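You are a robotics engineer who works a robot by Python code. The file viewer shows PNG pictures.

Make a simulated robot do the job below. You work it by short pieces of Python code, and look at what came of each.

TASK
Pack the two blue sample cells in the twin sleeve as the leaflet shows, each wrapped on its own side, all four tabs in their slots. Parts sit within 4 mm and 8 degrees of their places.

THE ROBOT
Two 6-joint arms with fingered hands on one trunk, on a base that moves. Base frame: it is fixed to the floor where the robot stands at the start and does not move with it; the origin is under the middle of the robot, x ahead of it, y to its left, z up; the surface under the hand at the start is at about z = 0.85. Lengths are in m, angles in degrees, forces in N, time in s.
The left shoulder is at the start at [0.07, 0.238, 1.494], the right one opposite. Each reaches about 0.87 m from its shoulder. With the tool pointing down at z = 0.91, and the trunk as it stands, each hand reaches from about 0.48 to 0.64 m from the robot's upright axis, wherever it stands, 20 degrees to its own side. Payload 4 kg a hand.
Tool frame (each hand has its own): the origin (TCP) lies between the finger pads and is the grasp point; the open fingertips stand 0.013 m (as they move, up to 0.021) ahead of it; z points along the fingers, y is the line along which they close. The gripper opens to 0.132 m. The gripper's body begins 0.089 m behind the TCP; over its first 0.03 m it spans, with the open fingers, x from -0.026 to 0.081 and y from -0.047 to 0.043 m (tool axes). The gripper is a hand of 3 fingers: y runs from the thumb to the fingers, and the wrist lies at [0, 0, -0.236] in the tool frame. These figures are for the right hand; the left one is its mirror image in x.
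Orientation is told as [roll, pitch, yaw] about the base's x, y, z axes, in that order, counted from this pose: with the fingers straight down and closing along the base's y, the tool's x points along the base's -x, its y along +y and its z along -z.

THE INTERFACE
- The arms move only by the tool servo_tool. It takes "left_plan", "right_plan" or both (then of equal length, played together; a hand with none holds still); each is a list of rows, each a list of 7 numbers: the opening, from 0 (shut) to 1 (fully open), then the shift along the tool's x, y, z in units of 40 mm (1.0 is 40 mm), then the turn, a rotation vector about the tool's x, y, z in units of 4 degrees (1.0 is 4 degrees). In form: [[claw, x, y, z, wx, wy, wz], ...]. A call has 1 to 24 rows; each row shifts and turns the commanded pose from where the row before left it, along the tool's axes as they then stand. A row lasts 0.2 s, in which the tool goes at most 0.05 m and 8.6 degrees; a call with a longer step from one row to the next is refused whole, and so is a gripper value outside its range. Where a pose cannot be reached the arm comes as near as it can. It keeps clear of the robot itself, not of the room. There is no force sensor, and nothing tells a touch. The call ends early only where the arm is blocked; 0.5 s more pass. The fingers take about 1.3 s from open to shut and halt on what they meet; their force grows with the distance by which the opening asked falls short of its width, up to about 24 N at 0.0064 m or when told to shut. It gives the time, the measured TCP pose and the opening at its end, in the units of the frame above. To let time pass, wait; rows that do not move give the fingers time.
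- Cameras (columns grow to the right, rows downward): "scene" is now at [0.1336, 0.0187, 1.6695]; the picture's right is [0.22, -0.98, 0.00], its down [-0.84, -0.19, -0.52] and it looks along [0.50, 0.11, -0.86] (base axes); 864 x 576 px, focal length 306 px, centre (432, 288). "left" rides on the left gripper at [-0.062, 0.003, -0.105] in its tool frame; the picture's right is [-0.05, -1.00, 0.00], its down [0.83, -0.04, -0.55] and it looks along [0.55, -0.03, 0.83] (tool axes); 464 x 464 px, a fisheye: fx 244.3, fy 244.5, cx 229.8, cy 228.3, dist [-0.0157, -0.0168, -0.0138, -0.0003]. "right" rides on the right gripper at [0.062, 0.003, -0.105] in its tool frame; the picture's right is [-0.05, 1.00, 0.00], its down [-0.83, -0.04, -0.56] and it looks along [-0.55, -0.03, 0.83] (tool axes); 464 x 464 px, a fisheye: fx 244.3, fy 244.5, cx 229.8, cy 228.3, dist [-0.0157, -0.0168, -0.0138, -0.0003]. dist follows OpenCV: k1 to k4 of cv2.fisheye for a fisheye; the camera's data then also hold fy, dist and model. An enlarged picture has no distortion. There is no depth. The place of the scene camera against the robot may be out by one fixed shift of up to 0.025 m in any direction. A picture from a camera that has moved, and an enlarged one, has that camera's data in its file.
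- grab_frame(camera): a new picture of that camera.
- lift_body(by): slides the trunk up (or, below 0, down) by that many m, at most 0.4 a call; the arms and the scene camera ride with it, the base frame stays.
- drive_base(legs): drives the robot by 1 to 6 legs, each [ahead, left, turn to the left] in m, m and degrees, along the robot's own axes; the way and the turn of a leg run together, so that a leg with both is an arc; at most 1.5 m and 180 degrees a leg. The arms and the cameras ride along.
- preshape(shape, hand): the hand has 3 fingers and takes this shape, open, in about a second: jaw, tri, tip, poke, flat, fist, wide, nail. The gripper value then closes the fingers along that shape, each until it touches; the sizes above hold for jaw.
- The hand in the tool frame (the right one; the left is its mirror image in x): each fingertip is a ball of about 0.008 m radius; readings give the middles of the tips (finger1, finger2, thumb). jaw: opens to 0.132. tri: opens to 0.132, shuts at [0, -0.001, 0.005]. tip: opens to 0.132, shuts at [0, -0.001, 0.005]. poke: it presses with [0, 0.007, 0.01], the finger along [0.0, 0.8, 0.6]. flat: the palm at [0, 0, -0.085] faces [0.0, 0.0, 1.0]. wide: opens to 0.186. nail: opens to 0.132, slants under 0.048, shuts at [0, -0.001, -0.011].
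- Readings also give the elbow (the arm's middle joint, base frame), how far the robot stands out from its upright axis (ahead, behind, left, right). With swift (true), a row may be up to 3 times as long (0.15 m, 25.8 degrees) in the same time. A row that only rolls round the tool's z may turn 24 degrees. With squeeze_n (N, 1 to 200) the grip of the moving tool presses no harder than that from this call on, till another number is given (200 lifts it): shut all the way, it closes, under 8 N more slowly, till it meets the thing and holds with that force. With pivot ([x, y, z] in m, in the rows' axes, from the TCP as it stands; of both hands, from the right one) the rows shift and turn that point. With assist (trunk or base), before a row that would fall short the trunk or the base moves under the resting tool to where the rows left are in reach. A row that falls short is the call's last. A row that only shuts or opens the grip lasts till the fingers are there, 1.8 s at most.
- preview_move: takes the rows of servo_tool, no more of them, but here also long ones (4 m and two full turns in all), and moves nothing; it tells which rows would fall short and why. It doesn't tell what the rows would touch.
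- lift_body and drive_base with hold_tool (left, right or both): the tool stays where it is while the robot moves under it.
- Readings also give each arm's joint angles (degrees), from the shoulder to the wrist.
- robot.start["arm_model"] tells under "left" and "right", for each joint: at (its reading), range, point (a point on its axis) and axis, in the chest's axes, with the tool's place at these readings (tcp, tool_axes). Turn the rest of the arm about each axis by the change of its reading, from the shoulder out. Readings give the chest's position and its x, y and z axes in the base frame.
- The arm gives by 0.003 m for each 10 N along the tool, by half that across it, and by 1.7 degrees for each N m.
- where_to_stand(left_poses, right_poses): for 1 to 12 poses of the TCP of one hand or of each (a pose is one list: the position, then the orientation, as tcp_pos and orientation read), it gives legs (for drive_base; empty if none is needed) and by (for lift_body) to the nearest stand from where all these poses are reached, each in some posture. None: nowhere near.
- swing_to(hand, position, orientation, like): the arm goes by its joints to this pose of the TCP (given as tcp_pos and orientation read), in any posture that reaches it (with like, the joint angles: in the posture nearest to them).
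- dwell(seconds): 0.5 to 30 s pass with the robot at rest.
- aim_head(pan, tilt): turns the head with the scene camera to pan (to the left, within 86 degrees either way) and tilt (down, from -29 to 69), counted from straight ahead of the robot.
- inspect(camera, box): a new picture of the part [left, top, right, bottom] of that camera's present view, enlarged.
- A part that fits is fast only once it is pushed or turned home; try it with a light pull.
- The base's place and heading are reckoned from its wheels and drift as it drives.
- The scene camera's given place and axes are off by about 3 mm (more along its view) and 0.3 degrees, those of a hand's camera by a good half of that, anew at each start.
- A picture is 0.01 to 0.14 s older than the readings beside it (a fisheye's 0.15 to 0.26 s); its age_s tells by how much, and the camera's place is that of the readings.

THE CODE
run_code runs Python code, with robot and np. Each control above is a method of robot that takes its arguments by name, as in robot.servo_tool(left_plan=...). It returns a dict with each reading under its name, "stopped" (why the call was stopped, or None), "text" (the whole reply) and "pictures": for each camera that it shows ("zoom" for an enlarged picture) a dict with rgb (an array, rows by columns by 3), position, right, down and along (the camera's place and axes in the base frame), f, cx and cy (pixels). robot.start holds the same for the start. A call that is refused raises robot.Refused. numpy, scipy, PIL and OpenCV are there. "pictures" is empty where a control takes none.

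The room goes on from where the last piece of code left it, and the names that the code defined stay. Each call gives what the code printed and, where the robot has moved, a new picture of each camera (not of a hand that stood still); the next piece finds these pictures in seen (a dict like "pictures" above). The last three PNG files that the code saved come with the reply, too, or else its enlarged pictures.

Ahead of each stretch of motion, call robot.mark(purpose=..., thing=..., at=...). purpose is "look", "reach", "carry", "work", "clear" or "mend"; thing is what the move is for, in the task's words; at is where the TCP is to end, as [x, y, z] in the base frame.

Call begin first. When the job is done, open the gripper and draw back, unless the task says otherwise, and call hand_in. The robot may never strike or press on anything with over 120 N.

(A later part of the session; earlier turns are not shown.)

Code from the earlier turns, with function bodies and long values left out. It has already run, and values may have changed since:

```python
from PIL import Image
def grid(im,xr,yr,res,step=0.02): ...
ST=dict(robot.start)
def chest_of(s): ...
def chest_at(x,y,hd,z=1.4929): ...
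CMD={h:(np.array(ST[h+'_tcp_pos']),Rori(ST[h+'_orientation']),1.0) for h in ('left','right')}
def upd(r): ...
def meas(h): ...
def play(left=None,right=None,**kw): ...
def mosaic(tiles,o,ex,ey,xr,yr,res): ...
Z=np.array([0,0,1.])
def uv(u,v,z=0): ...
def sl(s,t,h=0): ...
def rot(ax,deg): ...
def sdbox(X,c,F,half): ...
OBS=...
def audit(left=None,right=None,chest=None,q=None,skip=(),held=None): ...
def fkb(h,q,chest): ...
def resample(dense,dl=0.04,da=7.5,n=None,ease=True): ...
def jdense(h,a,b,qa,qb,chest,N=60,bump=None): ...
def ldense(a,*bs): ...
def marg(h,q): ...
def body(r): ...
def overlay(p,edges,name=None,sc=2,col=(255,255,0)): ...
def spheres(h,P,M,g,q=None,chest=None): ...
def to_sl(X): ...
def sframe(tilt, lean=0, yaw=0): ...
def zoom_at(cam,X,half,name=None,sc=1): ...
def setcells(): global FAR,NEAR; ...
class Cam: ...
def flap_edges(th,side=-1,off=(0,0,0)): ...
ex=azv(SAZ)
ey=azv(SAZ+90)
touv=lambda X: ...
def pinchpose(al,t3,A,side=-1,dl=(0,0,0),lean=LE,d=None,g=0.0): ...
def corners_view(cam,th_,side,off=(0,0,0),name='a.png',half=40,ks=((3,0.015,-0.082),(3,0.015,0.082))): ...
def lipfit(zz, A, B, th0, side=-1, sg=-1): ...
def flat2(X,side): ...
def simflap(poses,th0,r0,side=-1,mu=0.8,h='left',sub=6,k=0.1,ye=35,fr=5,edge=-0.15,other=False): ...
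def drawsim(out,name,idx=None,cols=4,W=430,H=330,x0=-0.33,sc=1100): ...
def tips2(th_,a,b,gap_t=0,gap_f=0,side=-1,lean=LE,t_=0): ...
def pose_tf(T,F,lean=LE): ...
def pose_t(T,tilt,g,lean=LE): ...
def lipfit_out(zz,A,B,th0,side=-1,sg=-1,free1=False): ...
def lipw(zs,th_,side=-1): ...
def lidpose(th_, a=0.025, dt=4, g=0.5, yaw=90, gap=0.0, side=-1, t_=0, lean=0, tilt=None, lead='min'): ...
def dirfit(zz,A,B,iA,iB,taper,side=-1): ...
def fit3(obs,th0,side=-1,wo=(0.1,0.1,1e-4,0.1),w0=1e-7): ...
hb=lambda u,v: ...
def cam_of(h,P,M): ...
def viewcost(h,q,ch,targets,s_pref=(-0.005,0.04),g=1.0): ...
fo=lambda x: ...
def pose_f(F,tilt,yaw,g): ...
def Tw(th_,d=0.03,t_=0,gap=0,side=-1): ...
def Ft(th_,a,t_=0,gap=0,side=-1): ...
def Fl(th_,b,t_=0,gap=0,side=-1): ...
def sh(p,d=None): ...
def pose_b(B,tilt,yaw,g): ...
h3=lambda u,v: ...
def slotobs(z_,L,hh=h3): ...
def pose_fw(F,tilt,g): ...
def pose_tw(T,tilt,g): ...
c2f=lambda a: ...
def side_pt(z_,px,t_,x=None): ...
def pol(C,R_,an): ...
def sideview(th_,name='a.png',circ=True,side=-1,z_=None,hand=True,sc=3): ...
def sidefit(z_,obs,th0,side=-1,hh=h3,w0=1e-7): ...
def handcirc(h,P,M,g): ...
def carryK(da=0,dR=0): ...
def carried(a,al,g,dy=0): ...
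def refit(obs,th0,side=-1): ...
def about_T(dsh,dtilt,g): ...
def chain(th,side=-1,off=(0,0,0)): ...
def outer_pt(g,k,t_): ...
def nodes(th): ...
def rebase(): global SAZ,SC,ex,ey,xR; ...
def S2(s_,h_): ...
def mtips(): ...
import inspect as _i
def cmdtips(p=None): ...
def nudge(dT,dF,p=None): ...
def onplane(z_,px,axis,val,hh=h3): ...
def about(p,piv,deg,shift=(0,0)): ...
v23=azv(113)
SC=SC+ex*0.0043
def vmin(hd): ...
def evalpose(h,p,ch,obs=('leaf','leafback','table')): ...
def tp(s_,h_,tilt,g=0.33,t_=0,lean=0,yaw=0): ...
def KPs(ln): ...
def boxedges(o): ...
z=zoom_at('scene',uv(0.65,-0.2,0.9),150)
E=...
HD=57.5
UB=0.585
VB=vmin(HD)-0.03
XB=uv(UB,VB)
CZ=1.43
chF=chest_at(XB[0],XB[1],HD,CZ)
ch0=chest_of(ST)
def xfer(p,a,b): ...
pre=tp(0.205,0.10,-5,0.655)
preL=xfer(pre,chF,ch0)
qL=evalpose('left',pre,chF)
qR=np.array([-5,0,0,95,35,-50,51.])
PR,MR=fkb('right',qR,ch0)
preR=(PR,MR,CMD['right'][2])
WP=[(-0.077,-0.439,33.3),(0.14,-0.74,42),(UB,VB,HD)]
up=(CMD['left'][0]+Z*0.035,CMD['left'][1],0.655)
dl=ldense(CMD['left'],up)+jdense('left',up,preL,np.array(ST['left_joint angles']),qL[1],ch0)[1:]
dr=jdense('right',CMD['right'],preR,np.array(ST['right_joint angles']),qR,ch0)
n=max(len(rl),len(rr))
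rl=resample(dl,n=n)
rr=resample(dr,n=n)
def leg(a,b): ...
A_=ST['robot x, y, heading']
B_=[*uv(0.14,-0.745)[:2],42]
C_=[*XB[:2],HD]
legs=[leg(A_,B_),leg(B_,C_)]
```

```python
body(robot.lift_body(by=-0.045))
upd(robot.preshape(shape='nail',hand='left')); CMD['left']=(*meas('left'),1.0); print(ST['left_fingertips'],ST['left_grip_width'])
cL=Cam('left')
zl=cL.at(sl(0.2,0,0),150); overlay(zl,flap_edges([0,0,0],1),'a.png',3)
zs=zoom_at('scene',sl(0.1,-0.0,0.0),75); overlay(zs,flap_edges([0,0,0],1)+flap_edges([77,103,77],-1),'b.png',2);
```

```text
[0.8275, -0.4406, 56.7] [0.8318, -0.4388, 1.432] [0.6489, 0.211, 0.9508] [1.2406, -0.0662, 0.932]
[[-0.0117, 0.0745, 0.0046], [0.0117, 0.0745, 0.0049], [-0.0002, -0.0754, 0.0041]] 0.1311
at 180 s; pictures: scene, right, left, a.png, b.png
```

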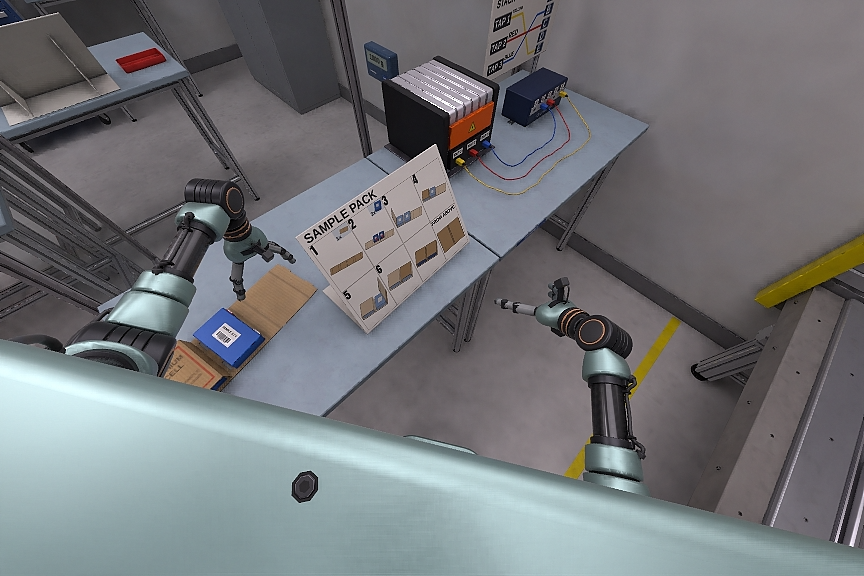

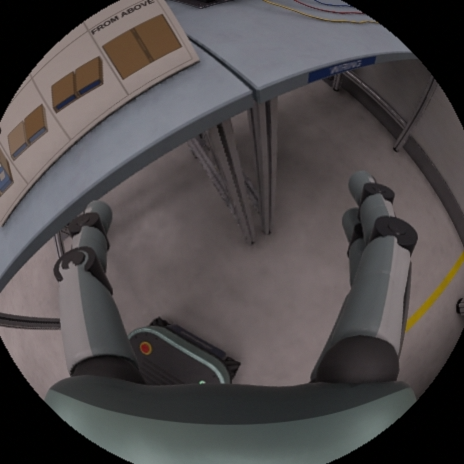

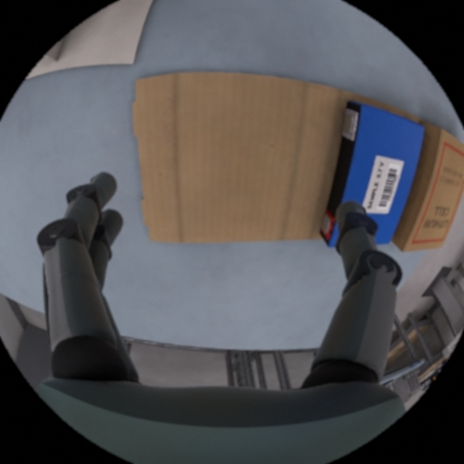

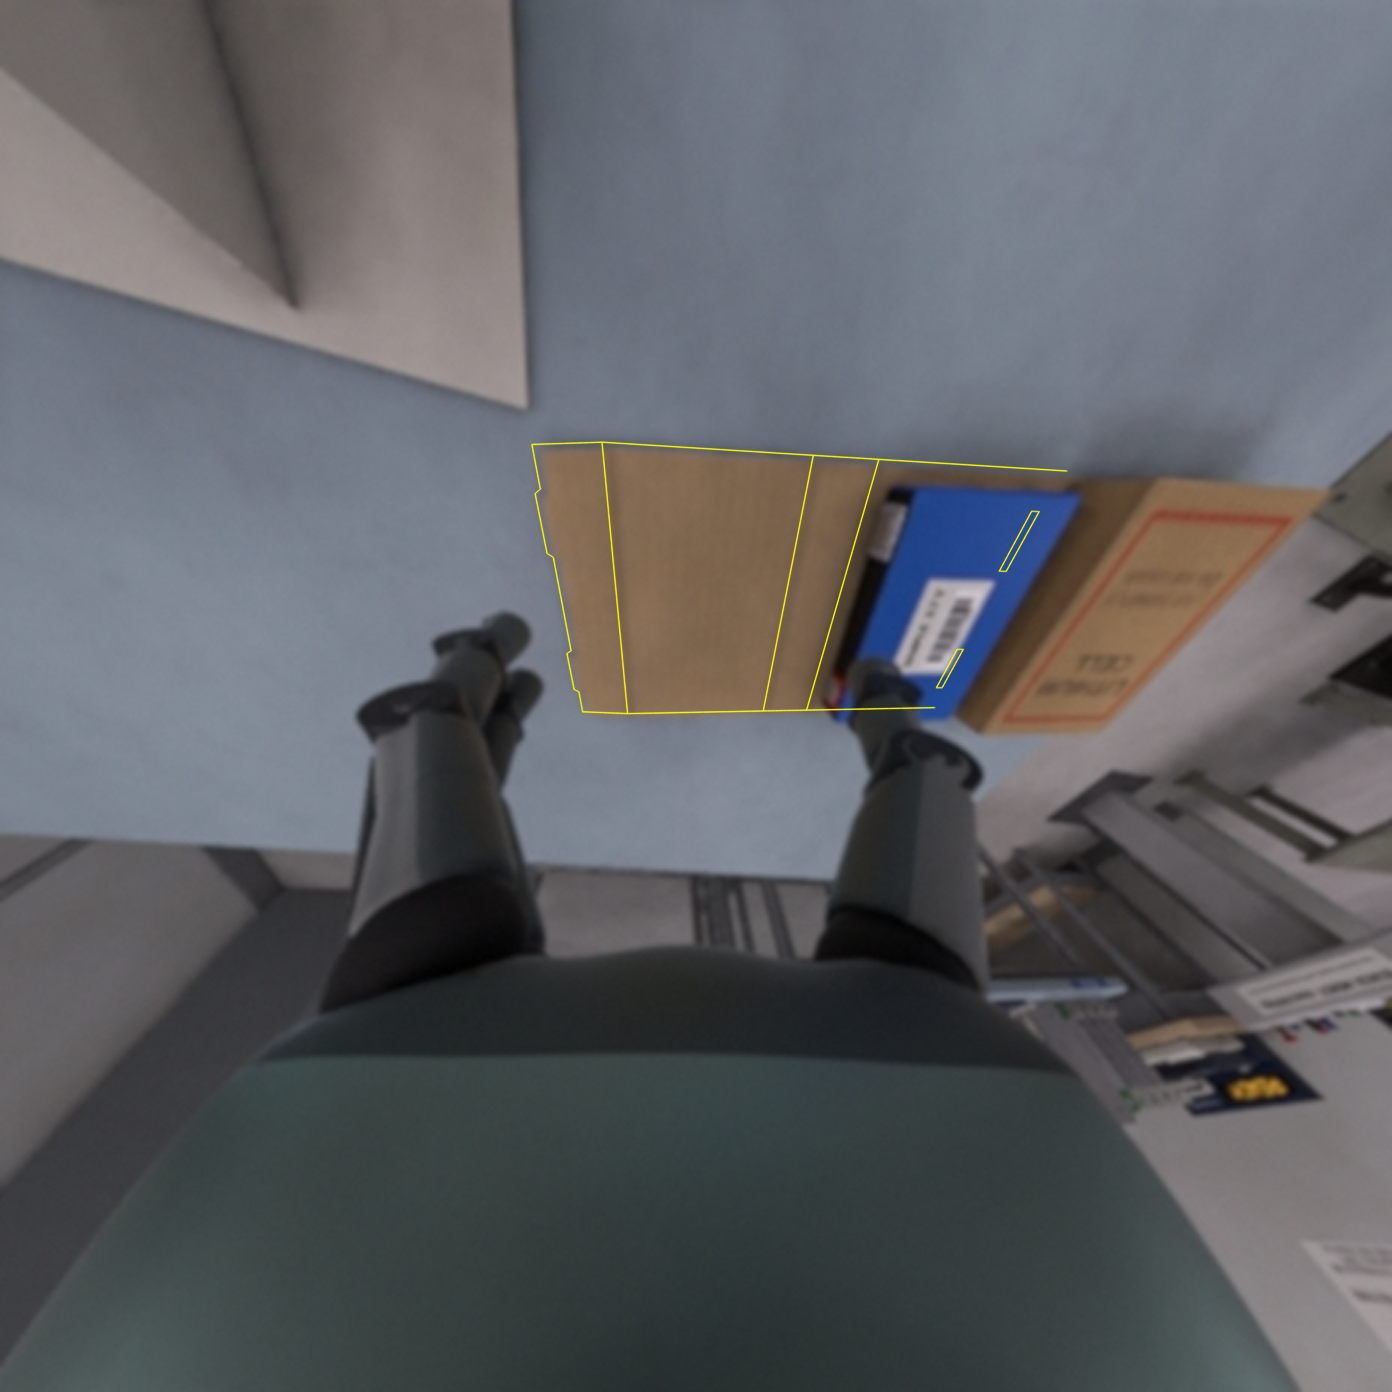

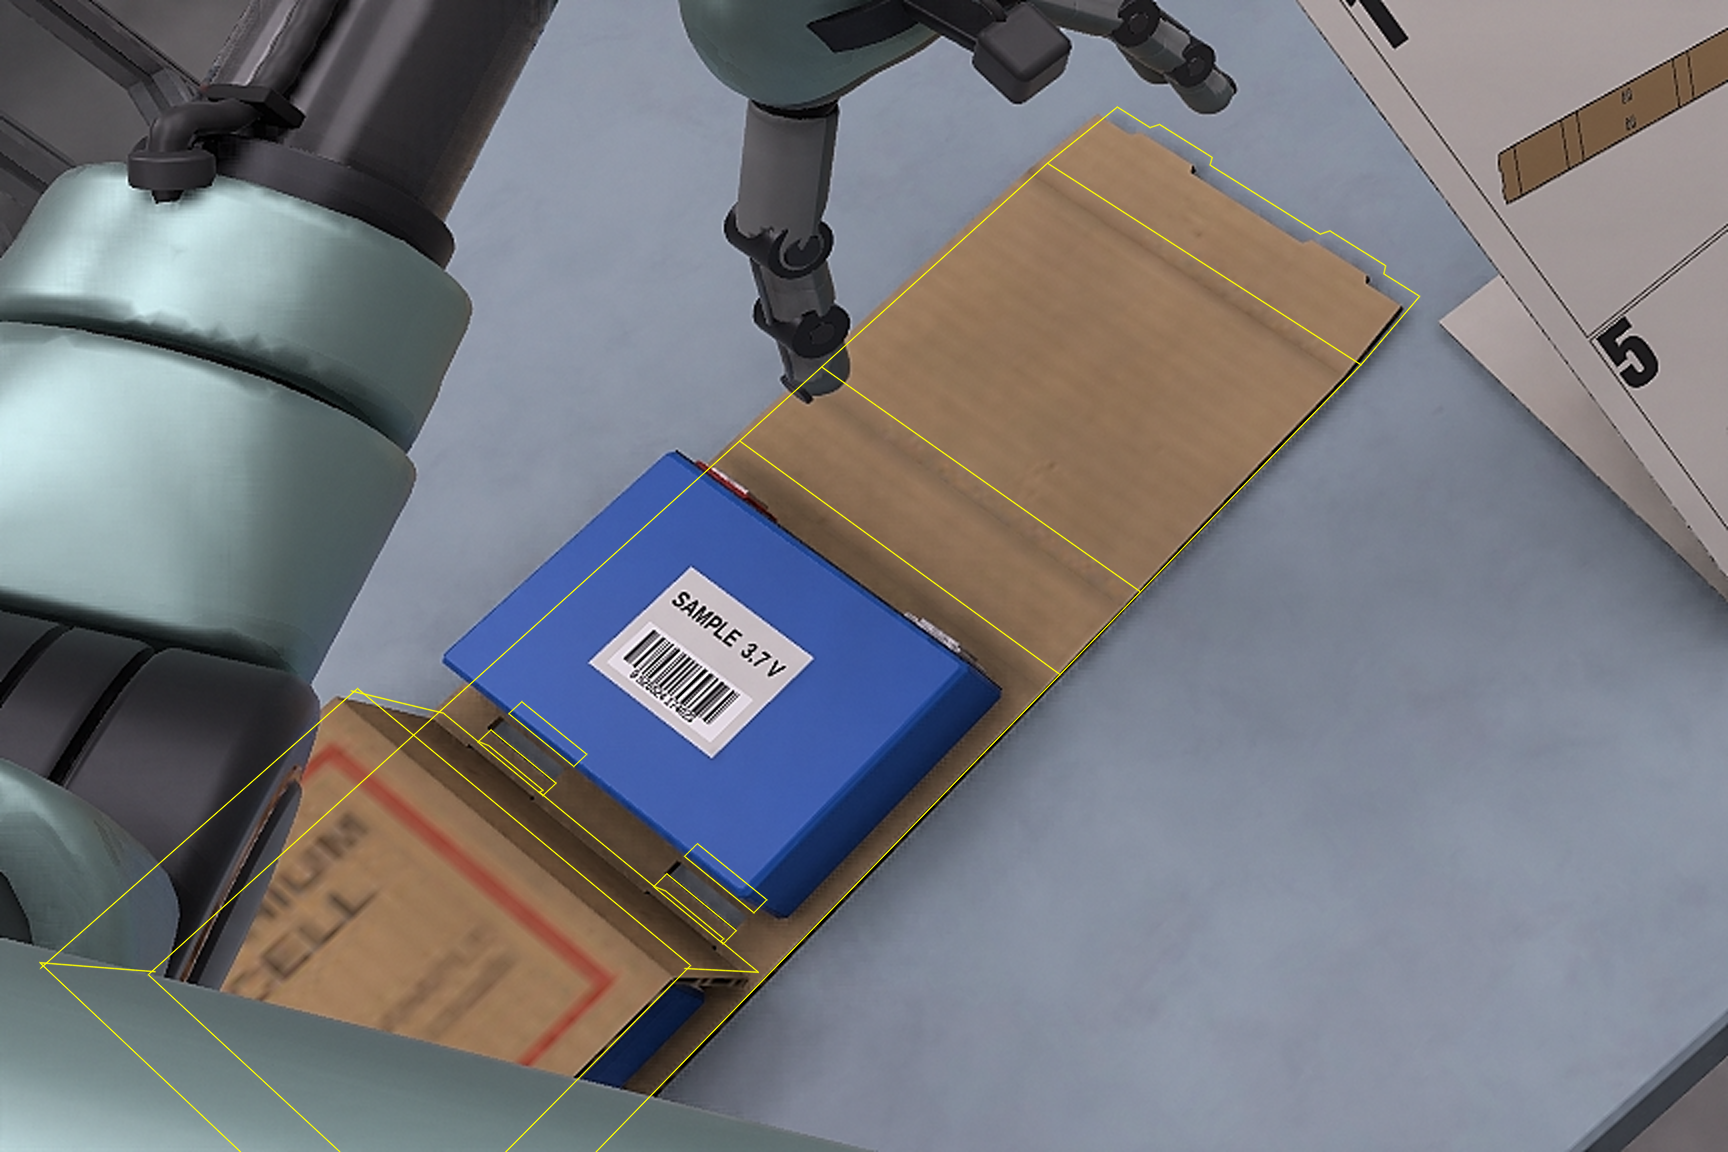

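```python
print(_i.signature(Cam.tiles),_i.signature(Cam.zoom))
T=[cL.at(sl(s_,t_,0),60) for s_ in (0.12,0.19,0.26) for t_ in (-0.05,0.05)]
xr=(0.08,0.31); yr=(-0.1,0.1); res=0.0002
def rect(T,h_=0,xr=xr,yr=yr,res=res,lines=()):
    im=grid(mosaic(T,SC+Z*h_,ex,ey,xr,yr,res),xr,yr,res,0.02)
    return im
Image.fromarray(rect(T)).save('a.png')
Image.fromarray(rect([zoom_at('scene',sl(0.2,0,0),50)])).save('b.png')
zoom_at('scene',uv(0.98,-0.26,0.98),75,'c.png',2);
```

```text
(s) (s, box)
at 180 s; pictures: a.png, b.png, c.png
```

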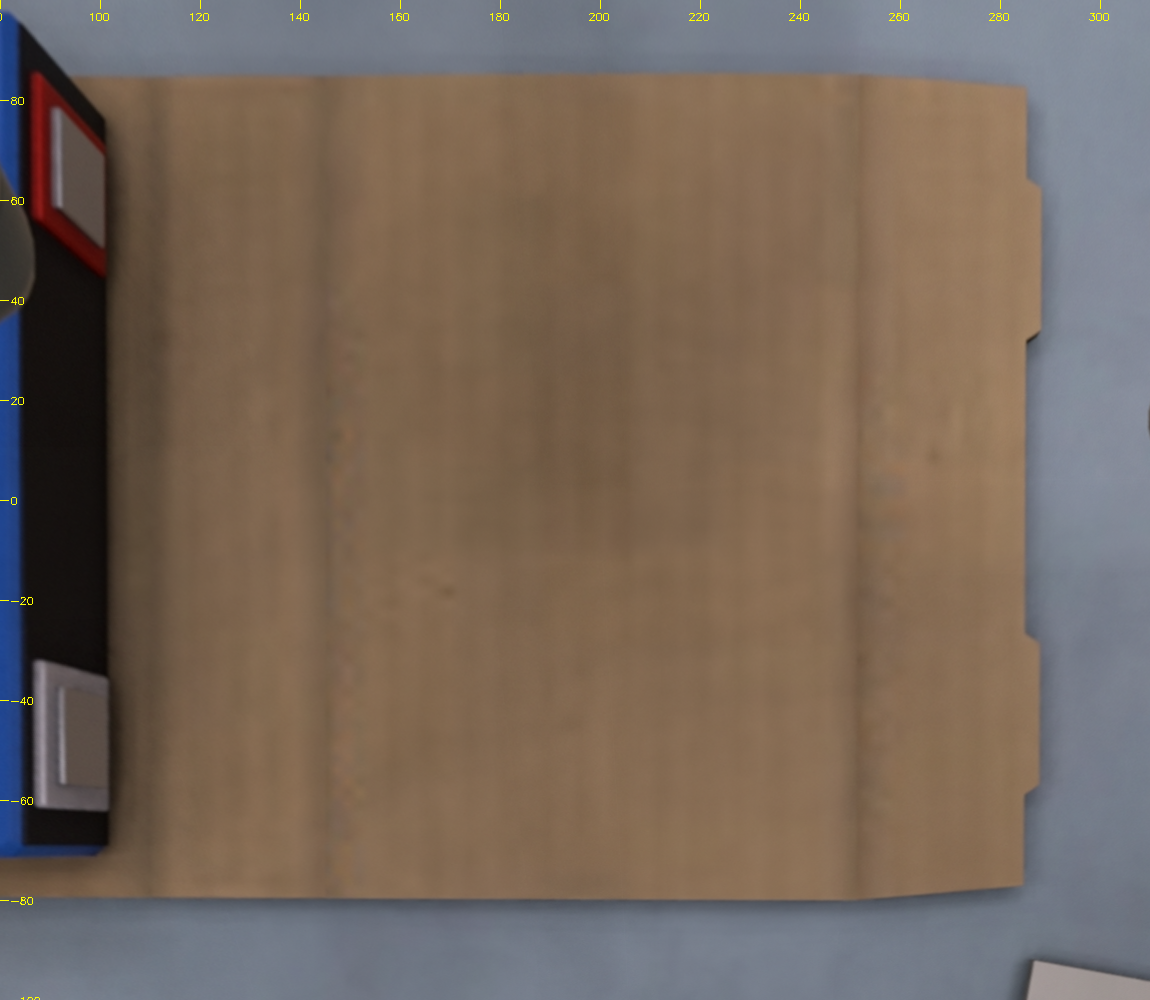

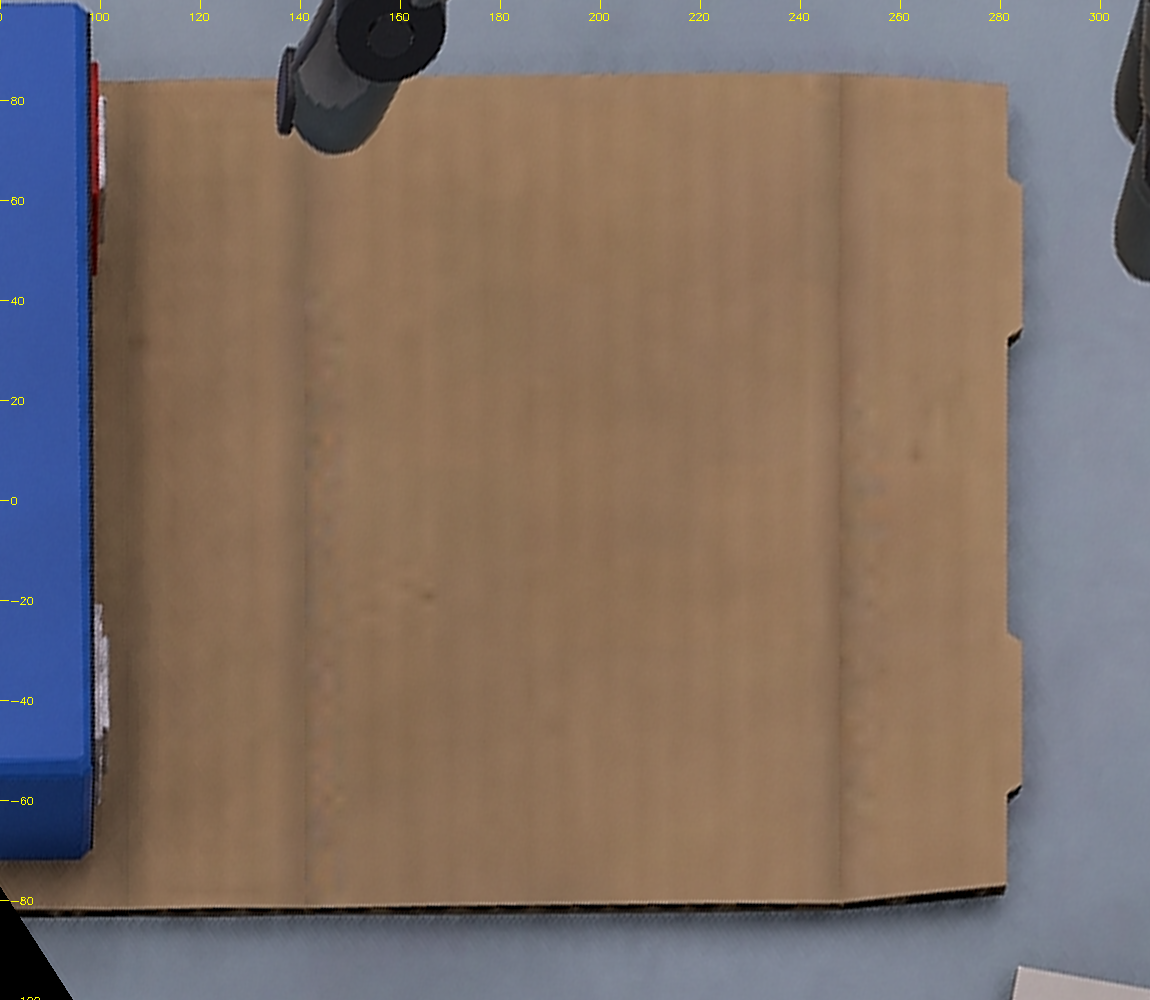

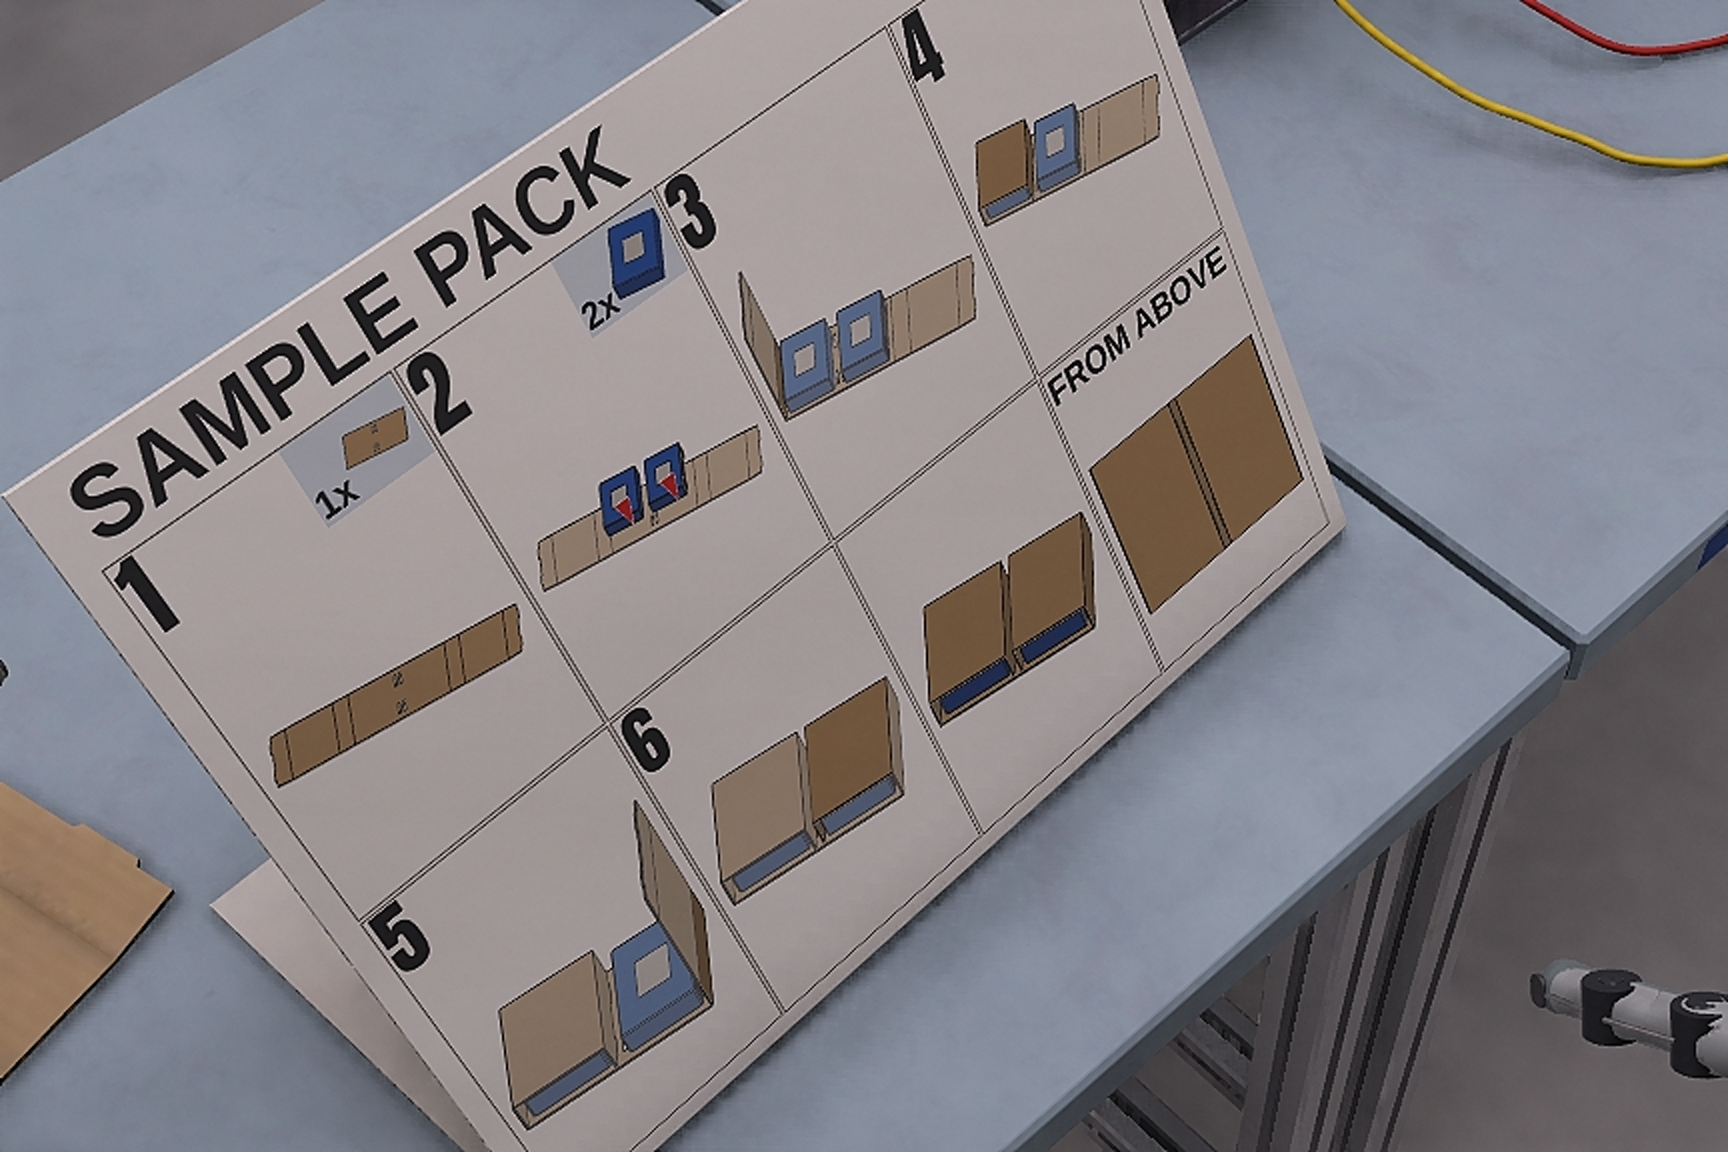

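```python
SC=SC-ex*0.003+ey*0.0026; setcells(); xR=np.zeros(7)
for k in ('leaf','leafback','leafbase','table'): OBS[k]=(OBS[k][0]-ex*0.003+ey*0.0026,)+tuple(OBS[k][1:])
PF=np.array([0,0.024,-0.002]); tt=0.0
def fnail(s_,h_,tilt=-8,g=0.33): M=sframe(tilt); return (sl(s_,0,h_)-M@PF,M,g)
hov=fnail(0.294,0.009)
mid=(fnail(0.292,0.035)[0],hov[1],0.33)
rows=resample(ldense(CMD['left'],mid,hov),dl=0.02)
audit(left=rows)
robot.mark(purpose='reach',thing='edge of the far flap',at=list(map(float,hov[0])))
play(left=rows); mtips(); print(ST['left_fingertips'],ST['left_grip_width'],ST['chest position'])
cL=Cam('left'); zl=cL.at(sl(0.275,0,0),75); overlay(zl,flap_edges([0,0,0],1),'a.png',3)
zs=zoom_at('scene',sl(0.27,-0.0,0.02),48); overlay(zs,[],'b.png',2);
```

```text
left 7 rows; unreachable 0 margin 11.0 maxstep 9.0 end q [ 34.  25.   0.  36.  16. -80. -40.]
  clear {'table': -0.003, 'glass': 0.233, 'leaf': 0.028, 'leafback': 0.054, 'leafbase': 0.079, 'cellN': 0.173, 'cellF': 0.075}
  arm-arm 0.345 at row 0
left at [0.6851 0.2511 0.8625] err mm [ 1.4  0.2 -0.2] deg [-0.1  0.  -0.4] grip 0.0521 t 181.5
tips [[303.1, -13.0, 14.6], [304.3, 11.0, 16.0], [240.3, -0.0, 23.2]] cmd-meas [-1.3  0.7  0.2]
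[[-0.0121, 0.031, -0.0089], [0.0119, 0.0318, -0.0105], [0.0004, -0.0325, -0.0086]] 0.0521 [0.8326, -0.4392, 1.4313]
at 182 s; pictures: scene, left, a.png, b.png
```

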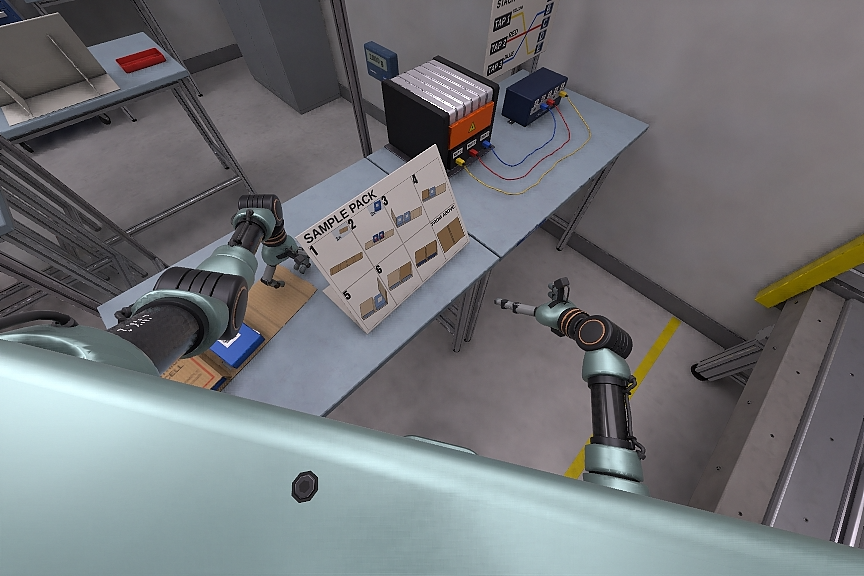

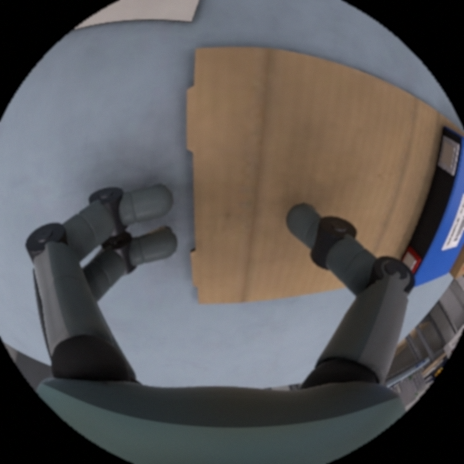

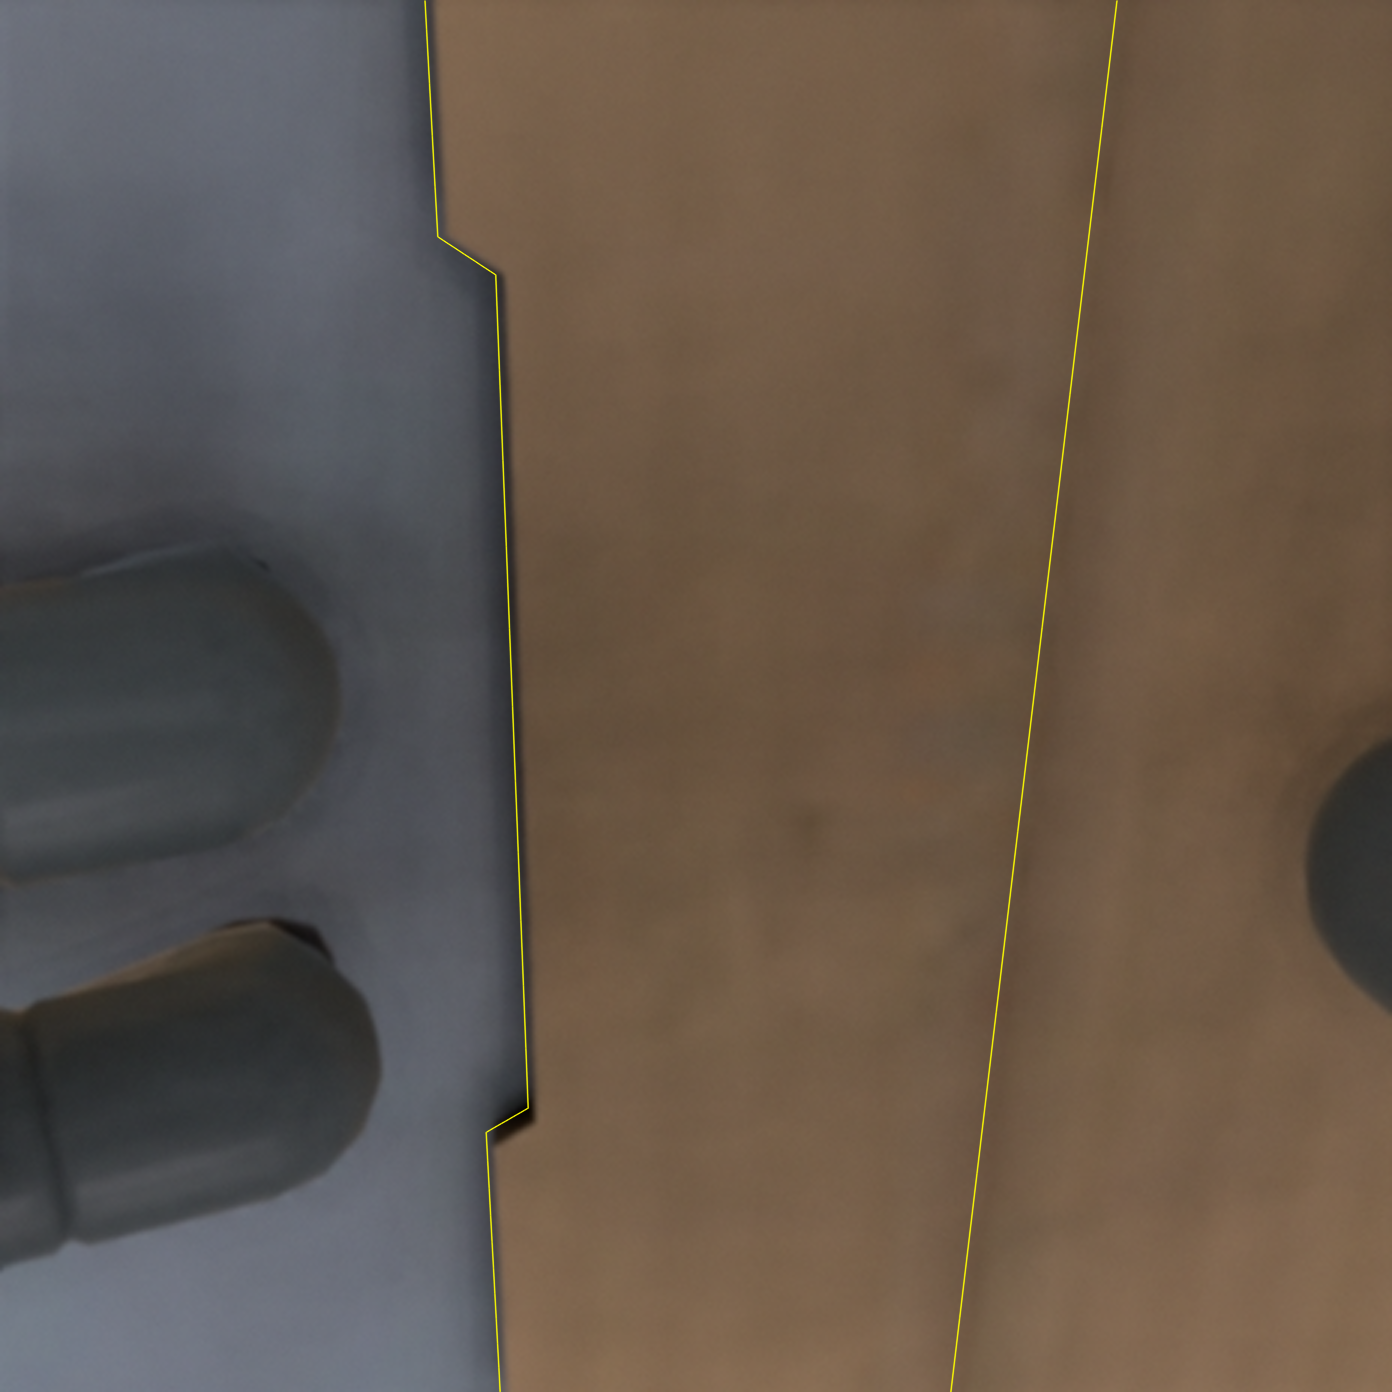

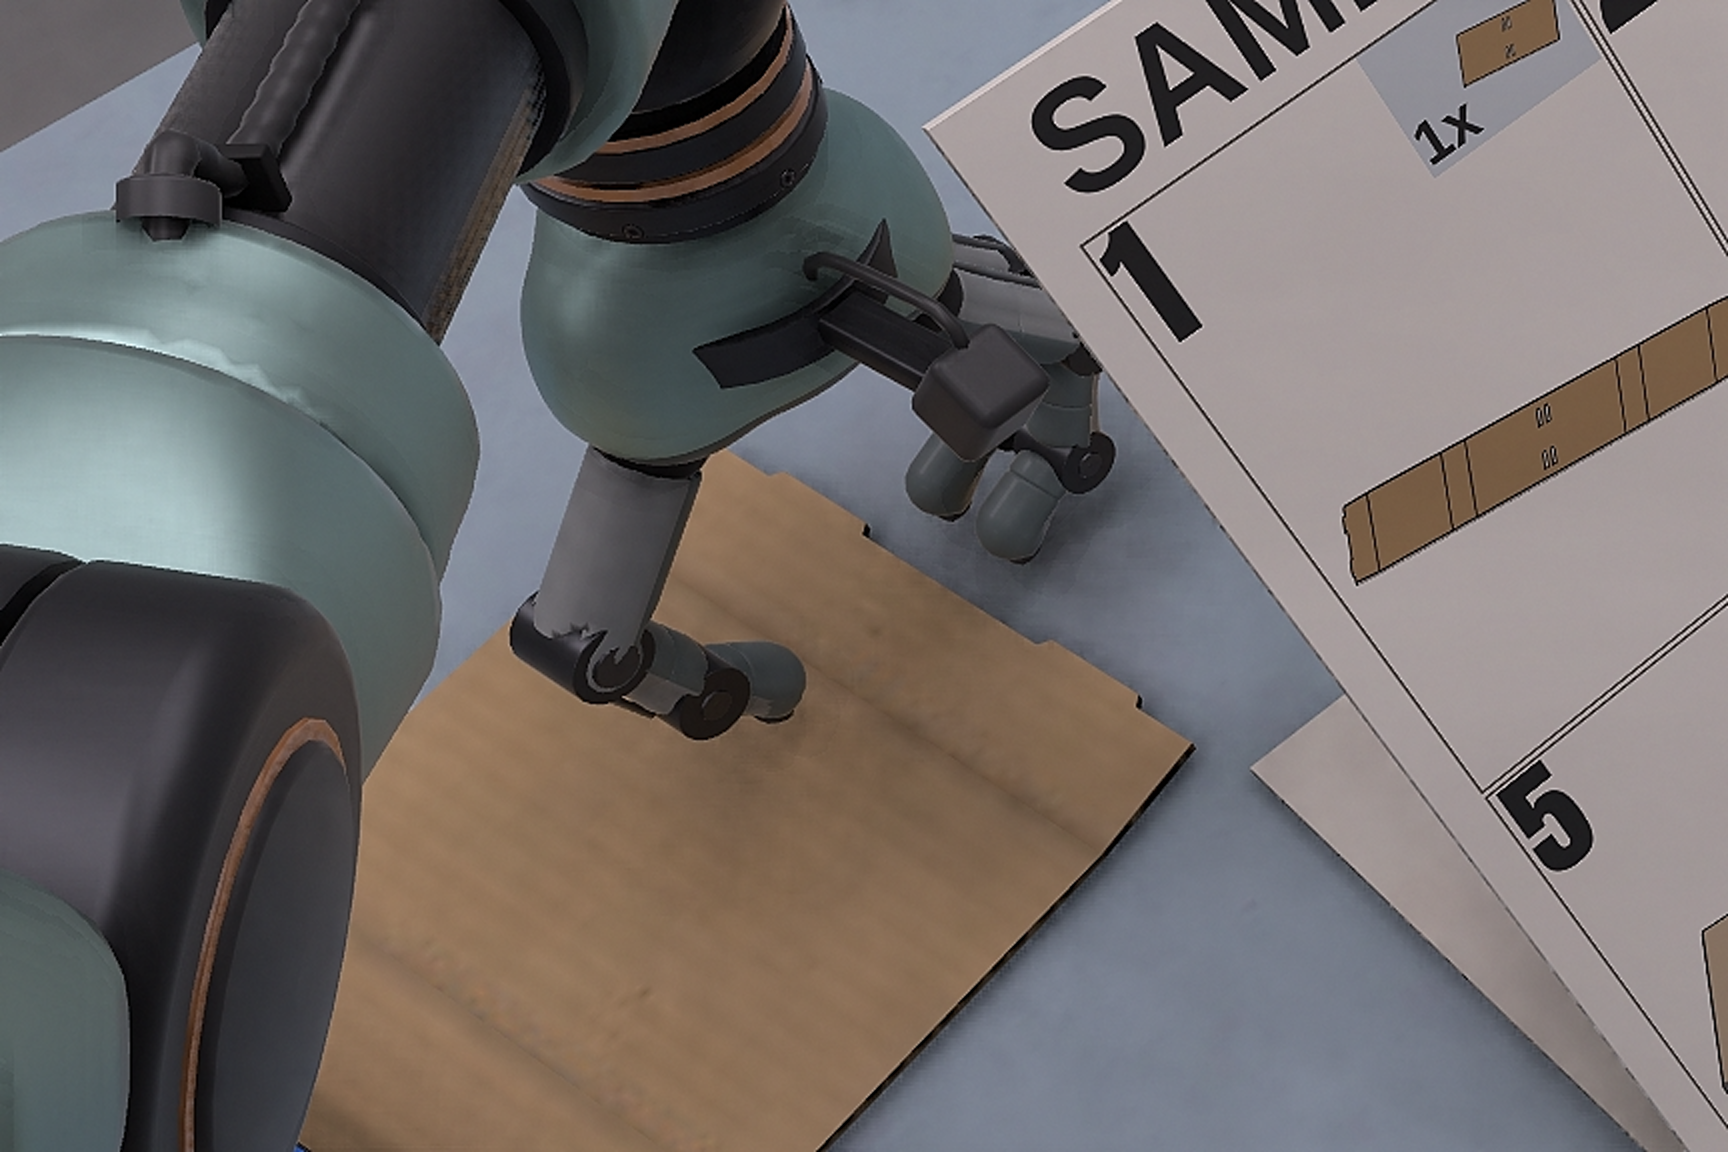

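```python
Pm,Mm=meas('left')
zf=cL.at(Pm+Mm@np.array([-0.012,0.045,-0.015]),75); 
def toolgrid(z_,x_,yr,zr_,name,res=0.0001):
    im=grid(mosaic([z_],Pm+Mm[:,0]*x_,Mm[:,1],-Mm[:,2],yr,zr_,res),yr,zr_,res,0.01); return im
zt=cL.at(Pm+Mm@np.array([0,-0.045,-0.015]),75)
a=toolgrid(zf,-0.012,(0.01,0.085),(-0.01,0.06),None); b=toolgrid(zt,0,(-0.085,-0.01),(-0.01,0.06),None)
zs=zoom_at('scene',Pm,48)
dsc=-ex*0.0038
zs2=dict(zs); zs2['position']=np.array(zs['position'])-dsc
c=toolgrid(zs2,-0.012,(0.01,0.085),(-0.01,0.06),None); d=toolgrid(zs2,0,(-0.085,-0.01),(-0.01,0.06),None)
Image.fromarray(np.vstack([np.hstack([b,a]),np.hstack([d,c])])).save('a.png')
```

```text
at 182 s; pictures: a.png
```

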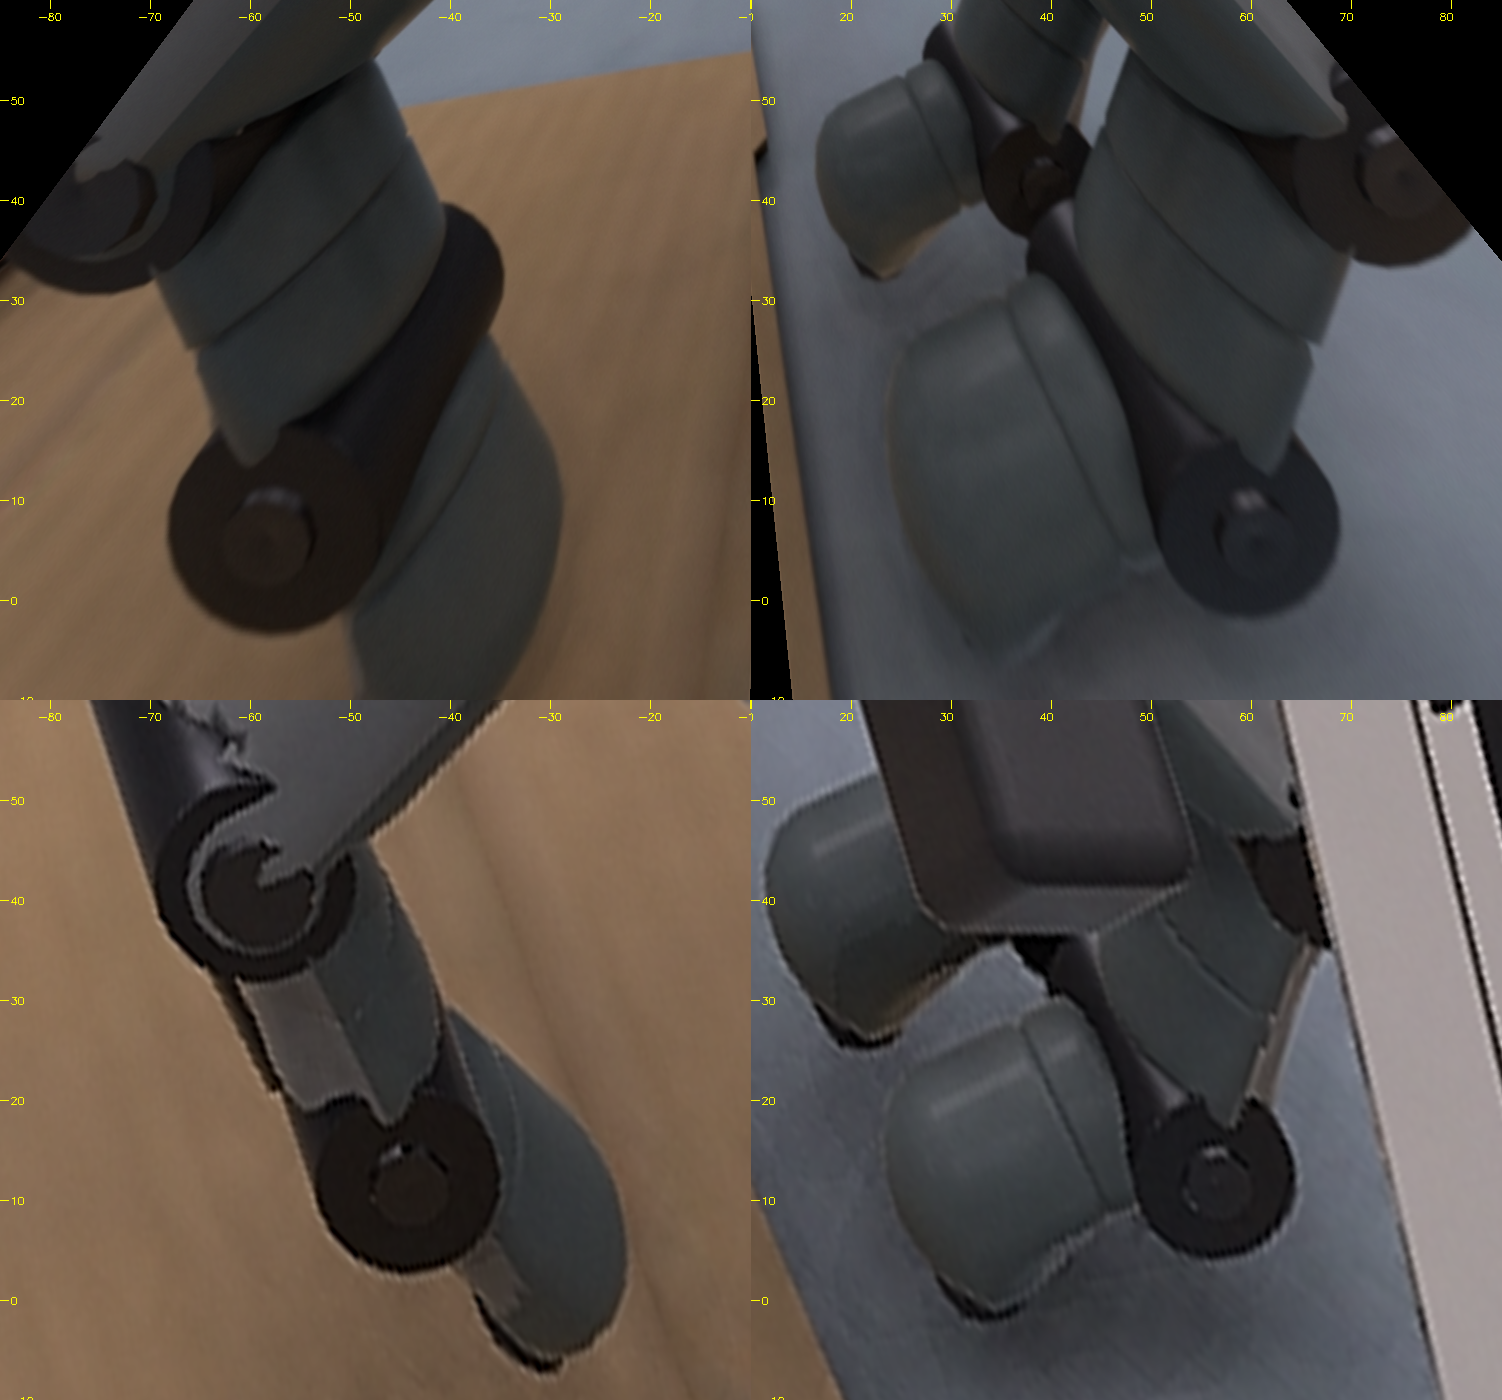

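```python
M8=sframe(-8)
hook=[(sl(s_,0,h_),M8,0.33) for s_,h_ in ((0.2695,0.002),(0.2690,-0.0036),(0.2685,-0.0038),(0.2645,-0.0038),(0.2605,-0.0038),(0.2585,-0.0014),(0.2571,0.0014),(0.256,0.0046))]
def farc(gam,tilt=None,dr=0):
    r_=0.1343-0.00006*gam+dr; tl=-8+max(0,gam-20)*0.6 if tilt is None else tilt
    return fnail(0.1465+r_*np.cos(np.radians(gam)),-0.0015+r_*np.sin(np.radians(gam)),tl)
up=[farc(g_) for g_ in (4.5,7.5,11,14)]
print([to_sl(p[0]).round(1).tolist() for p in hook[-1:]+up])
robot.mark(purpose='work',thing='far flap: hook its edge with the nails and lift it',at=list(map(float,up[-1][0])))
play(left=hook+up); mtips()
cL=Cam('left')
zs=zoom_at('scene',sl(0.23,-0.0,0.02),48); overlay(zs,[],'b.png',2);
```

```text
[[256.0, -0.0, 4.6], [256.1, -0.0, 10.4], [255.2, -0.0, 17.3], [253.6, -0.0, 25.4], [252.0, -0.0, 32.1]]
left at [0.6723 0.2424 0.8858] err mm [3.1 2.3 1.3] deg [ 0.1 -0.2 -0.4] grip 0.0437 t 184.5
tips [[288.3, -11.7, 40.2], [288.9, 11.6, 39.3], [226.8, 0.6, 49.6]] cmd-meas [-3.8 -0.  -1.3]
at 184 s; pictures: scene, left, b.png
```

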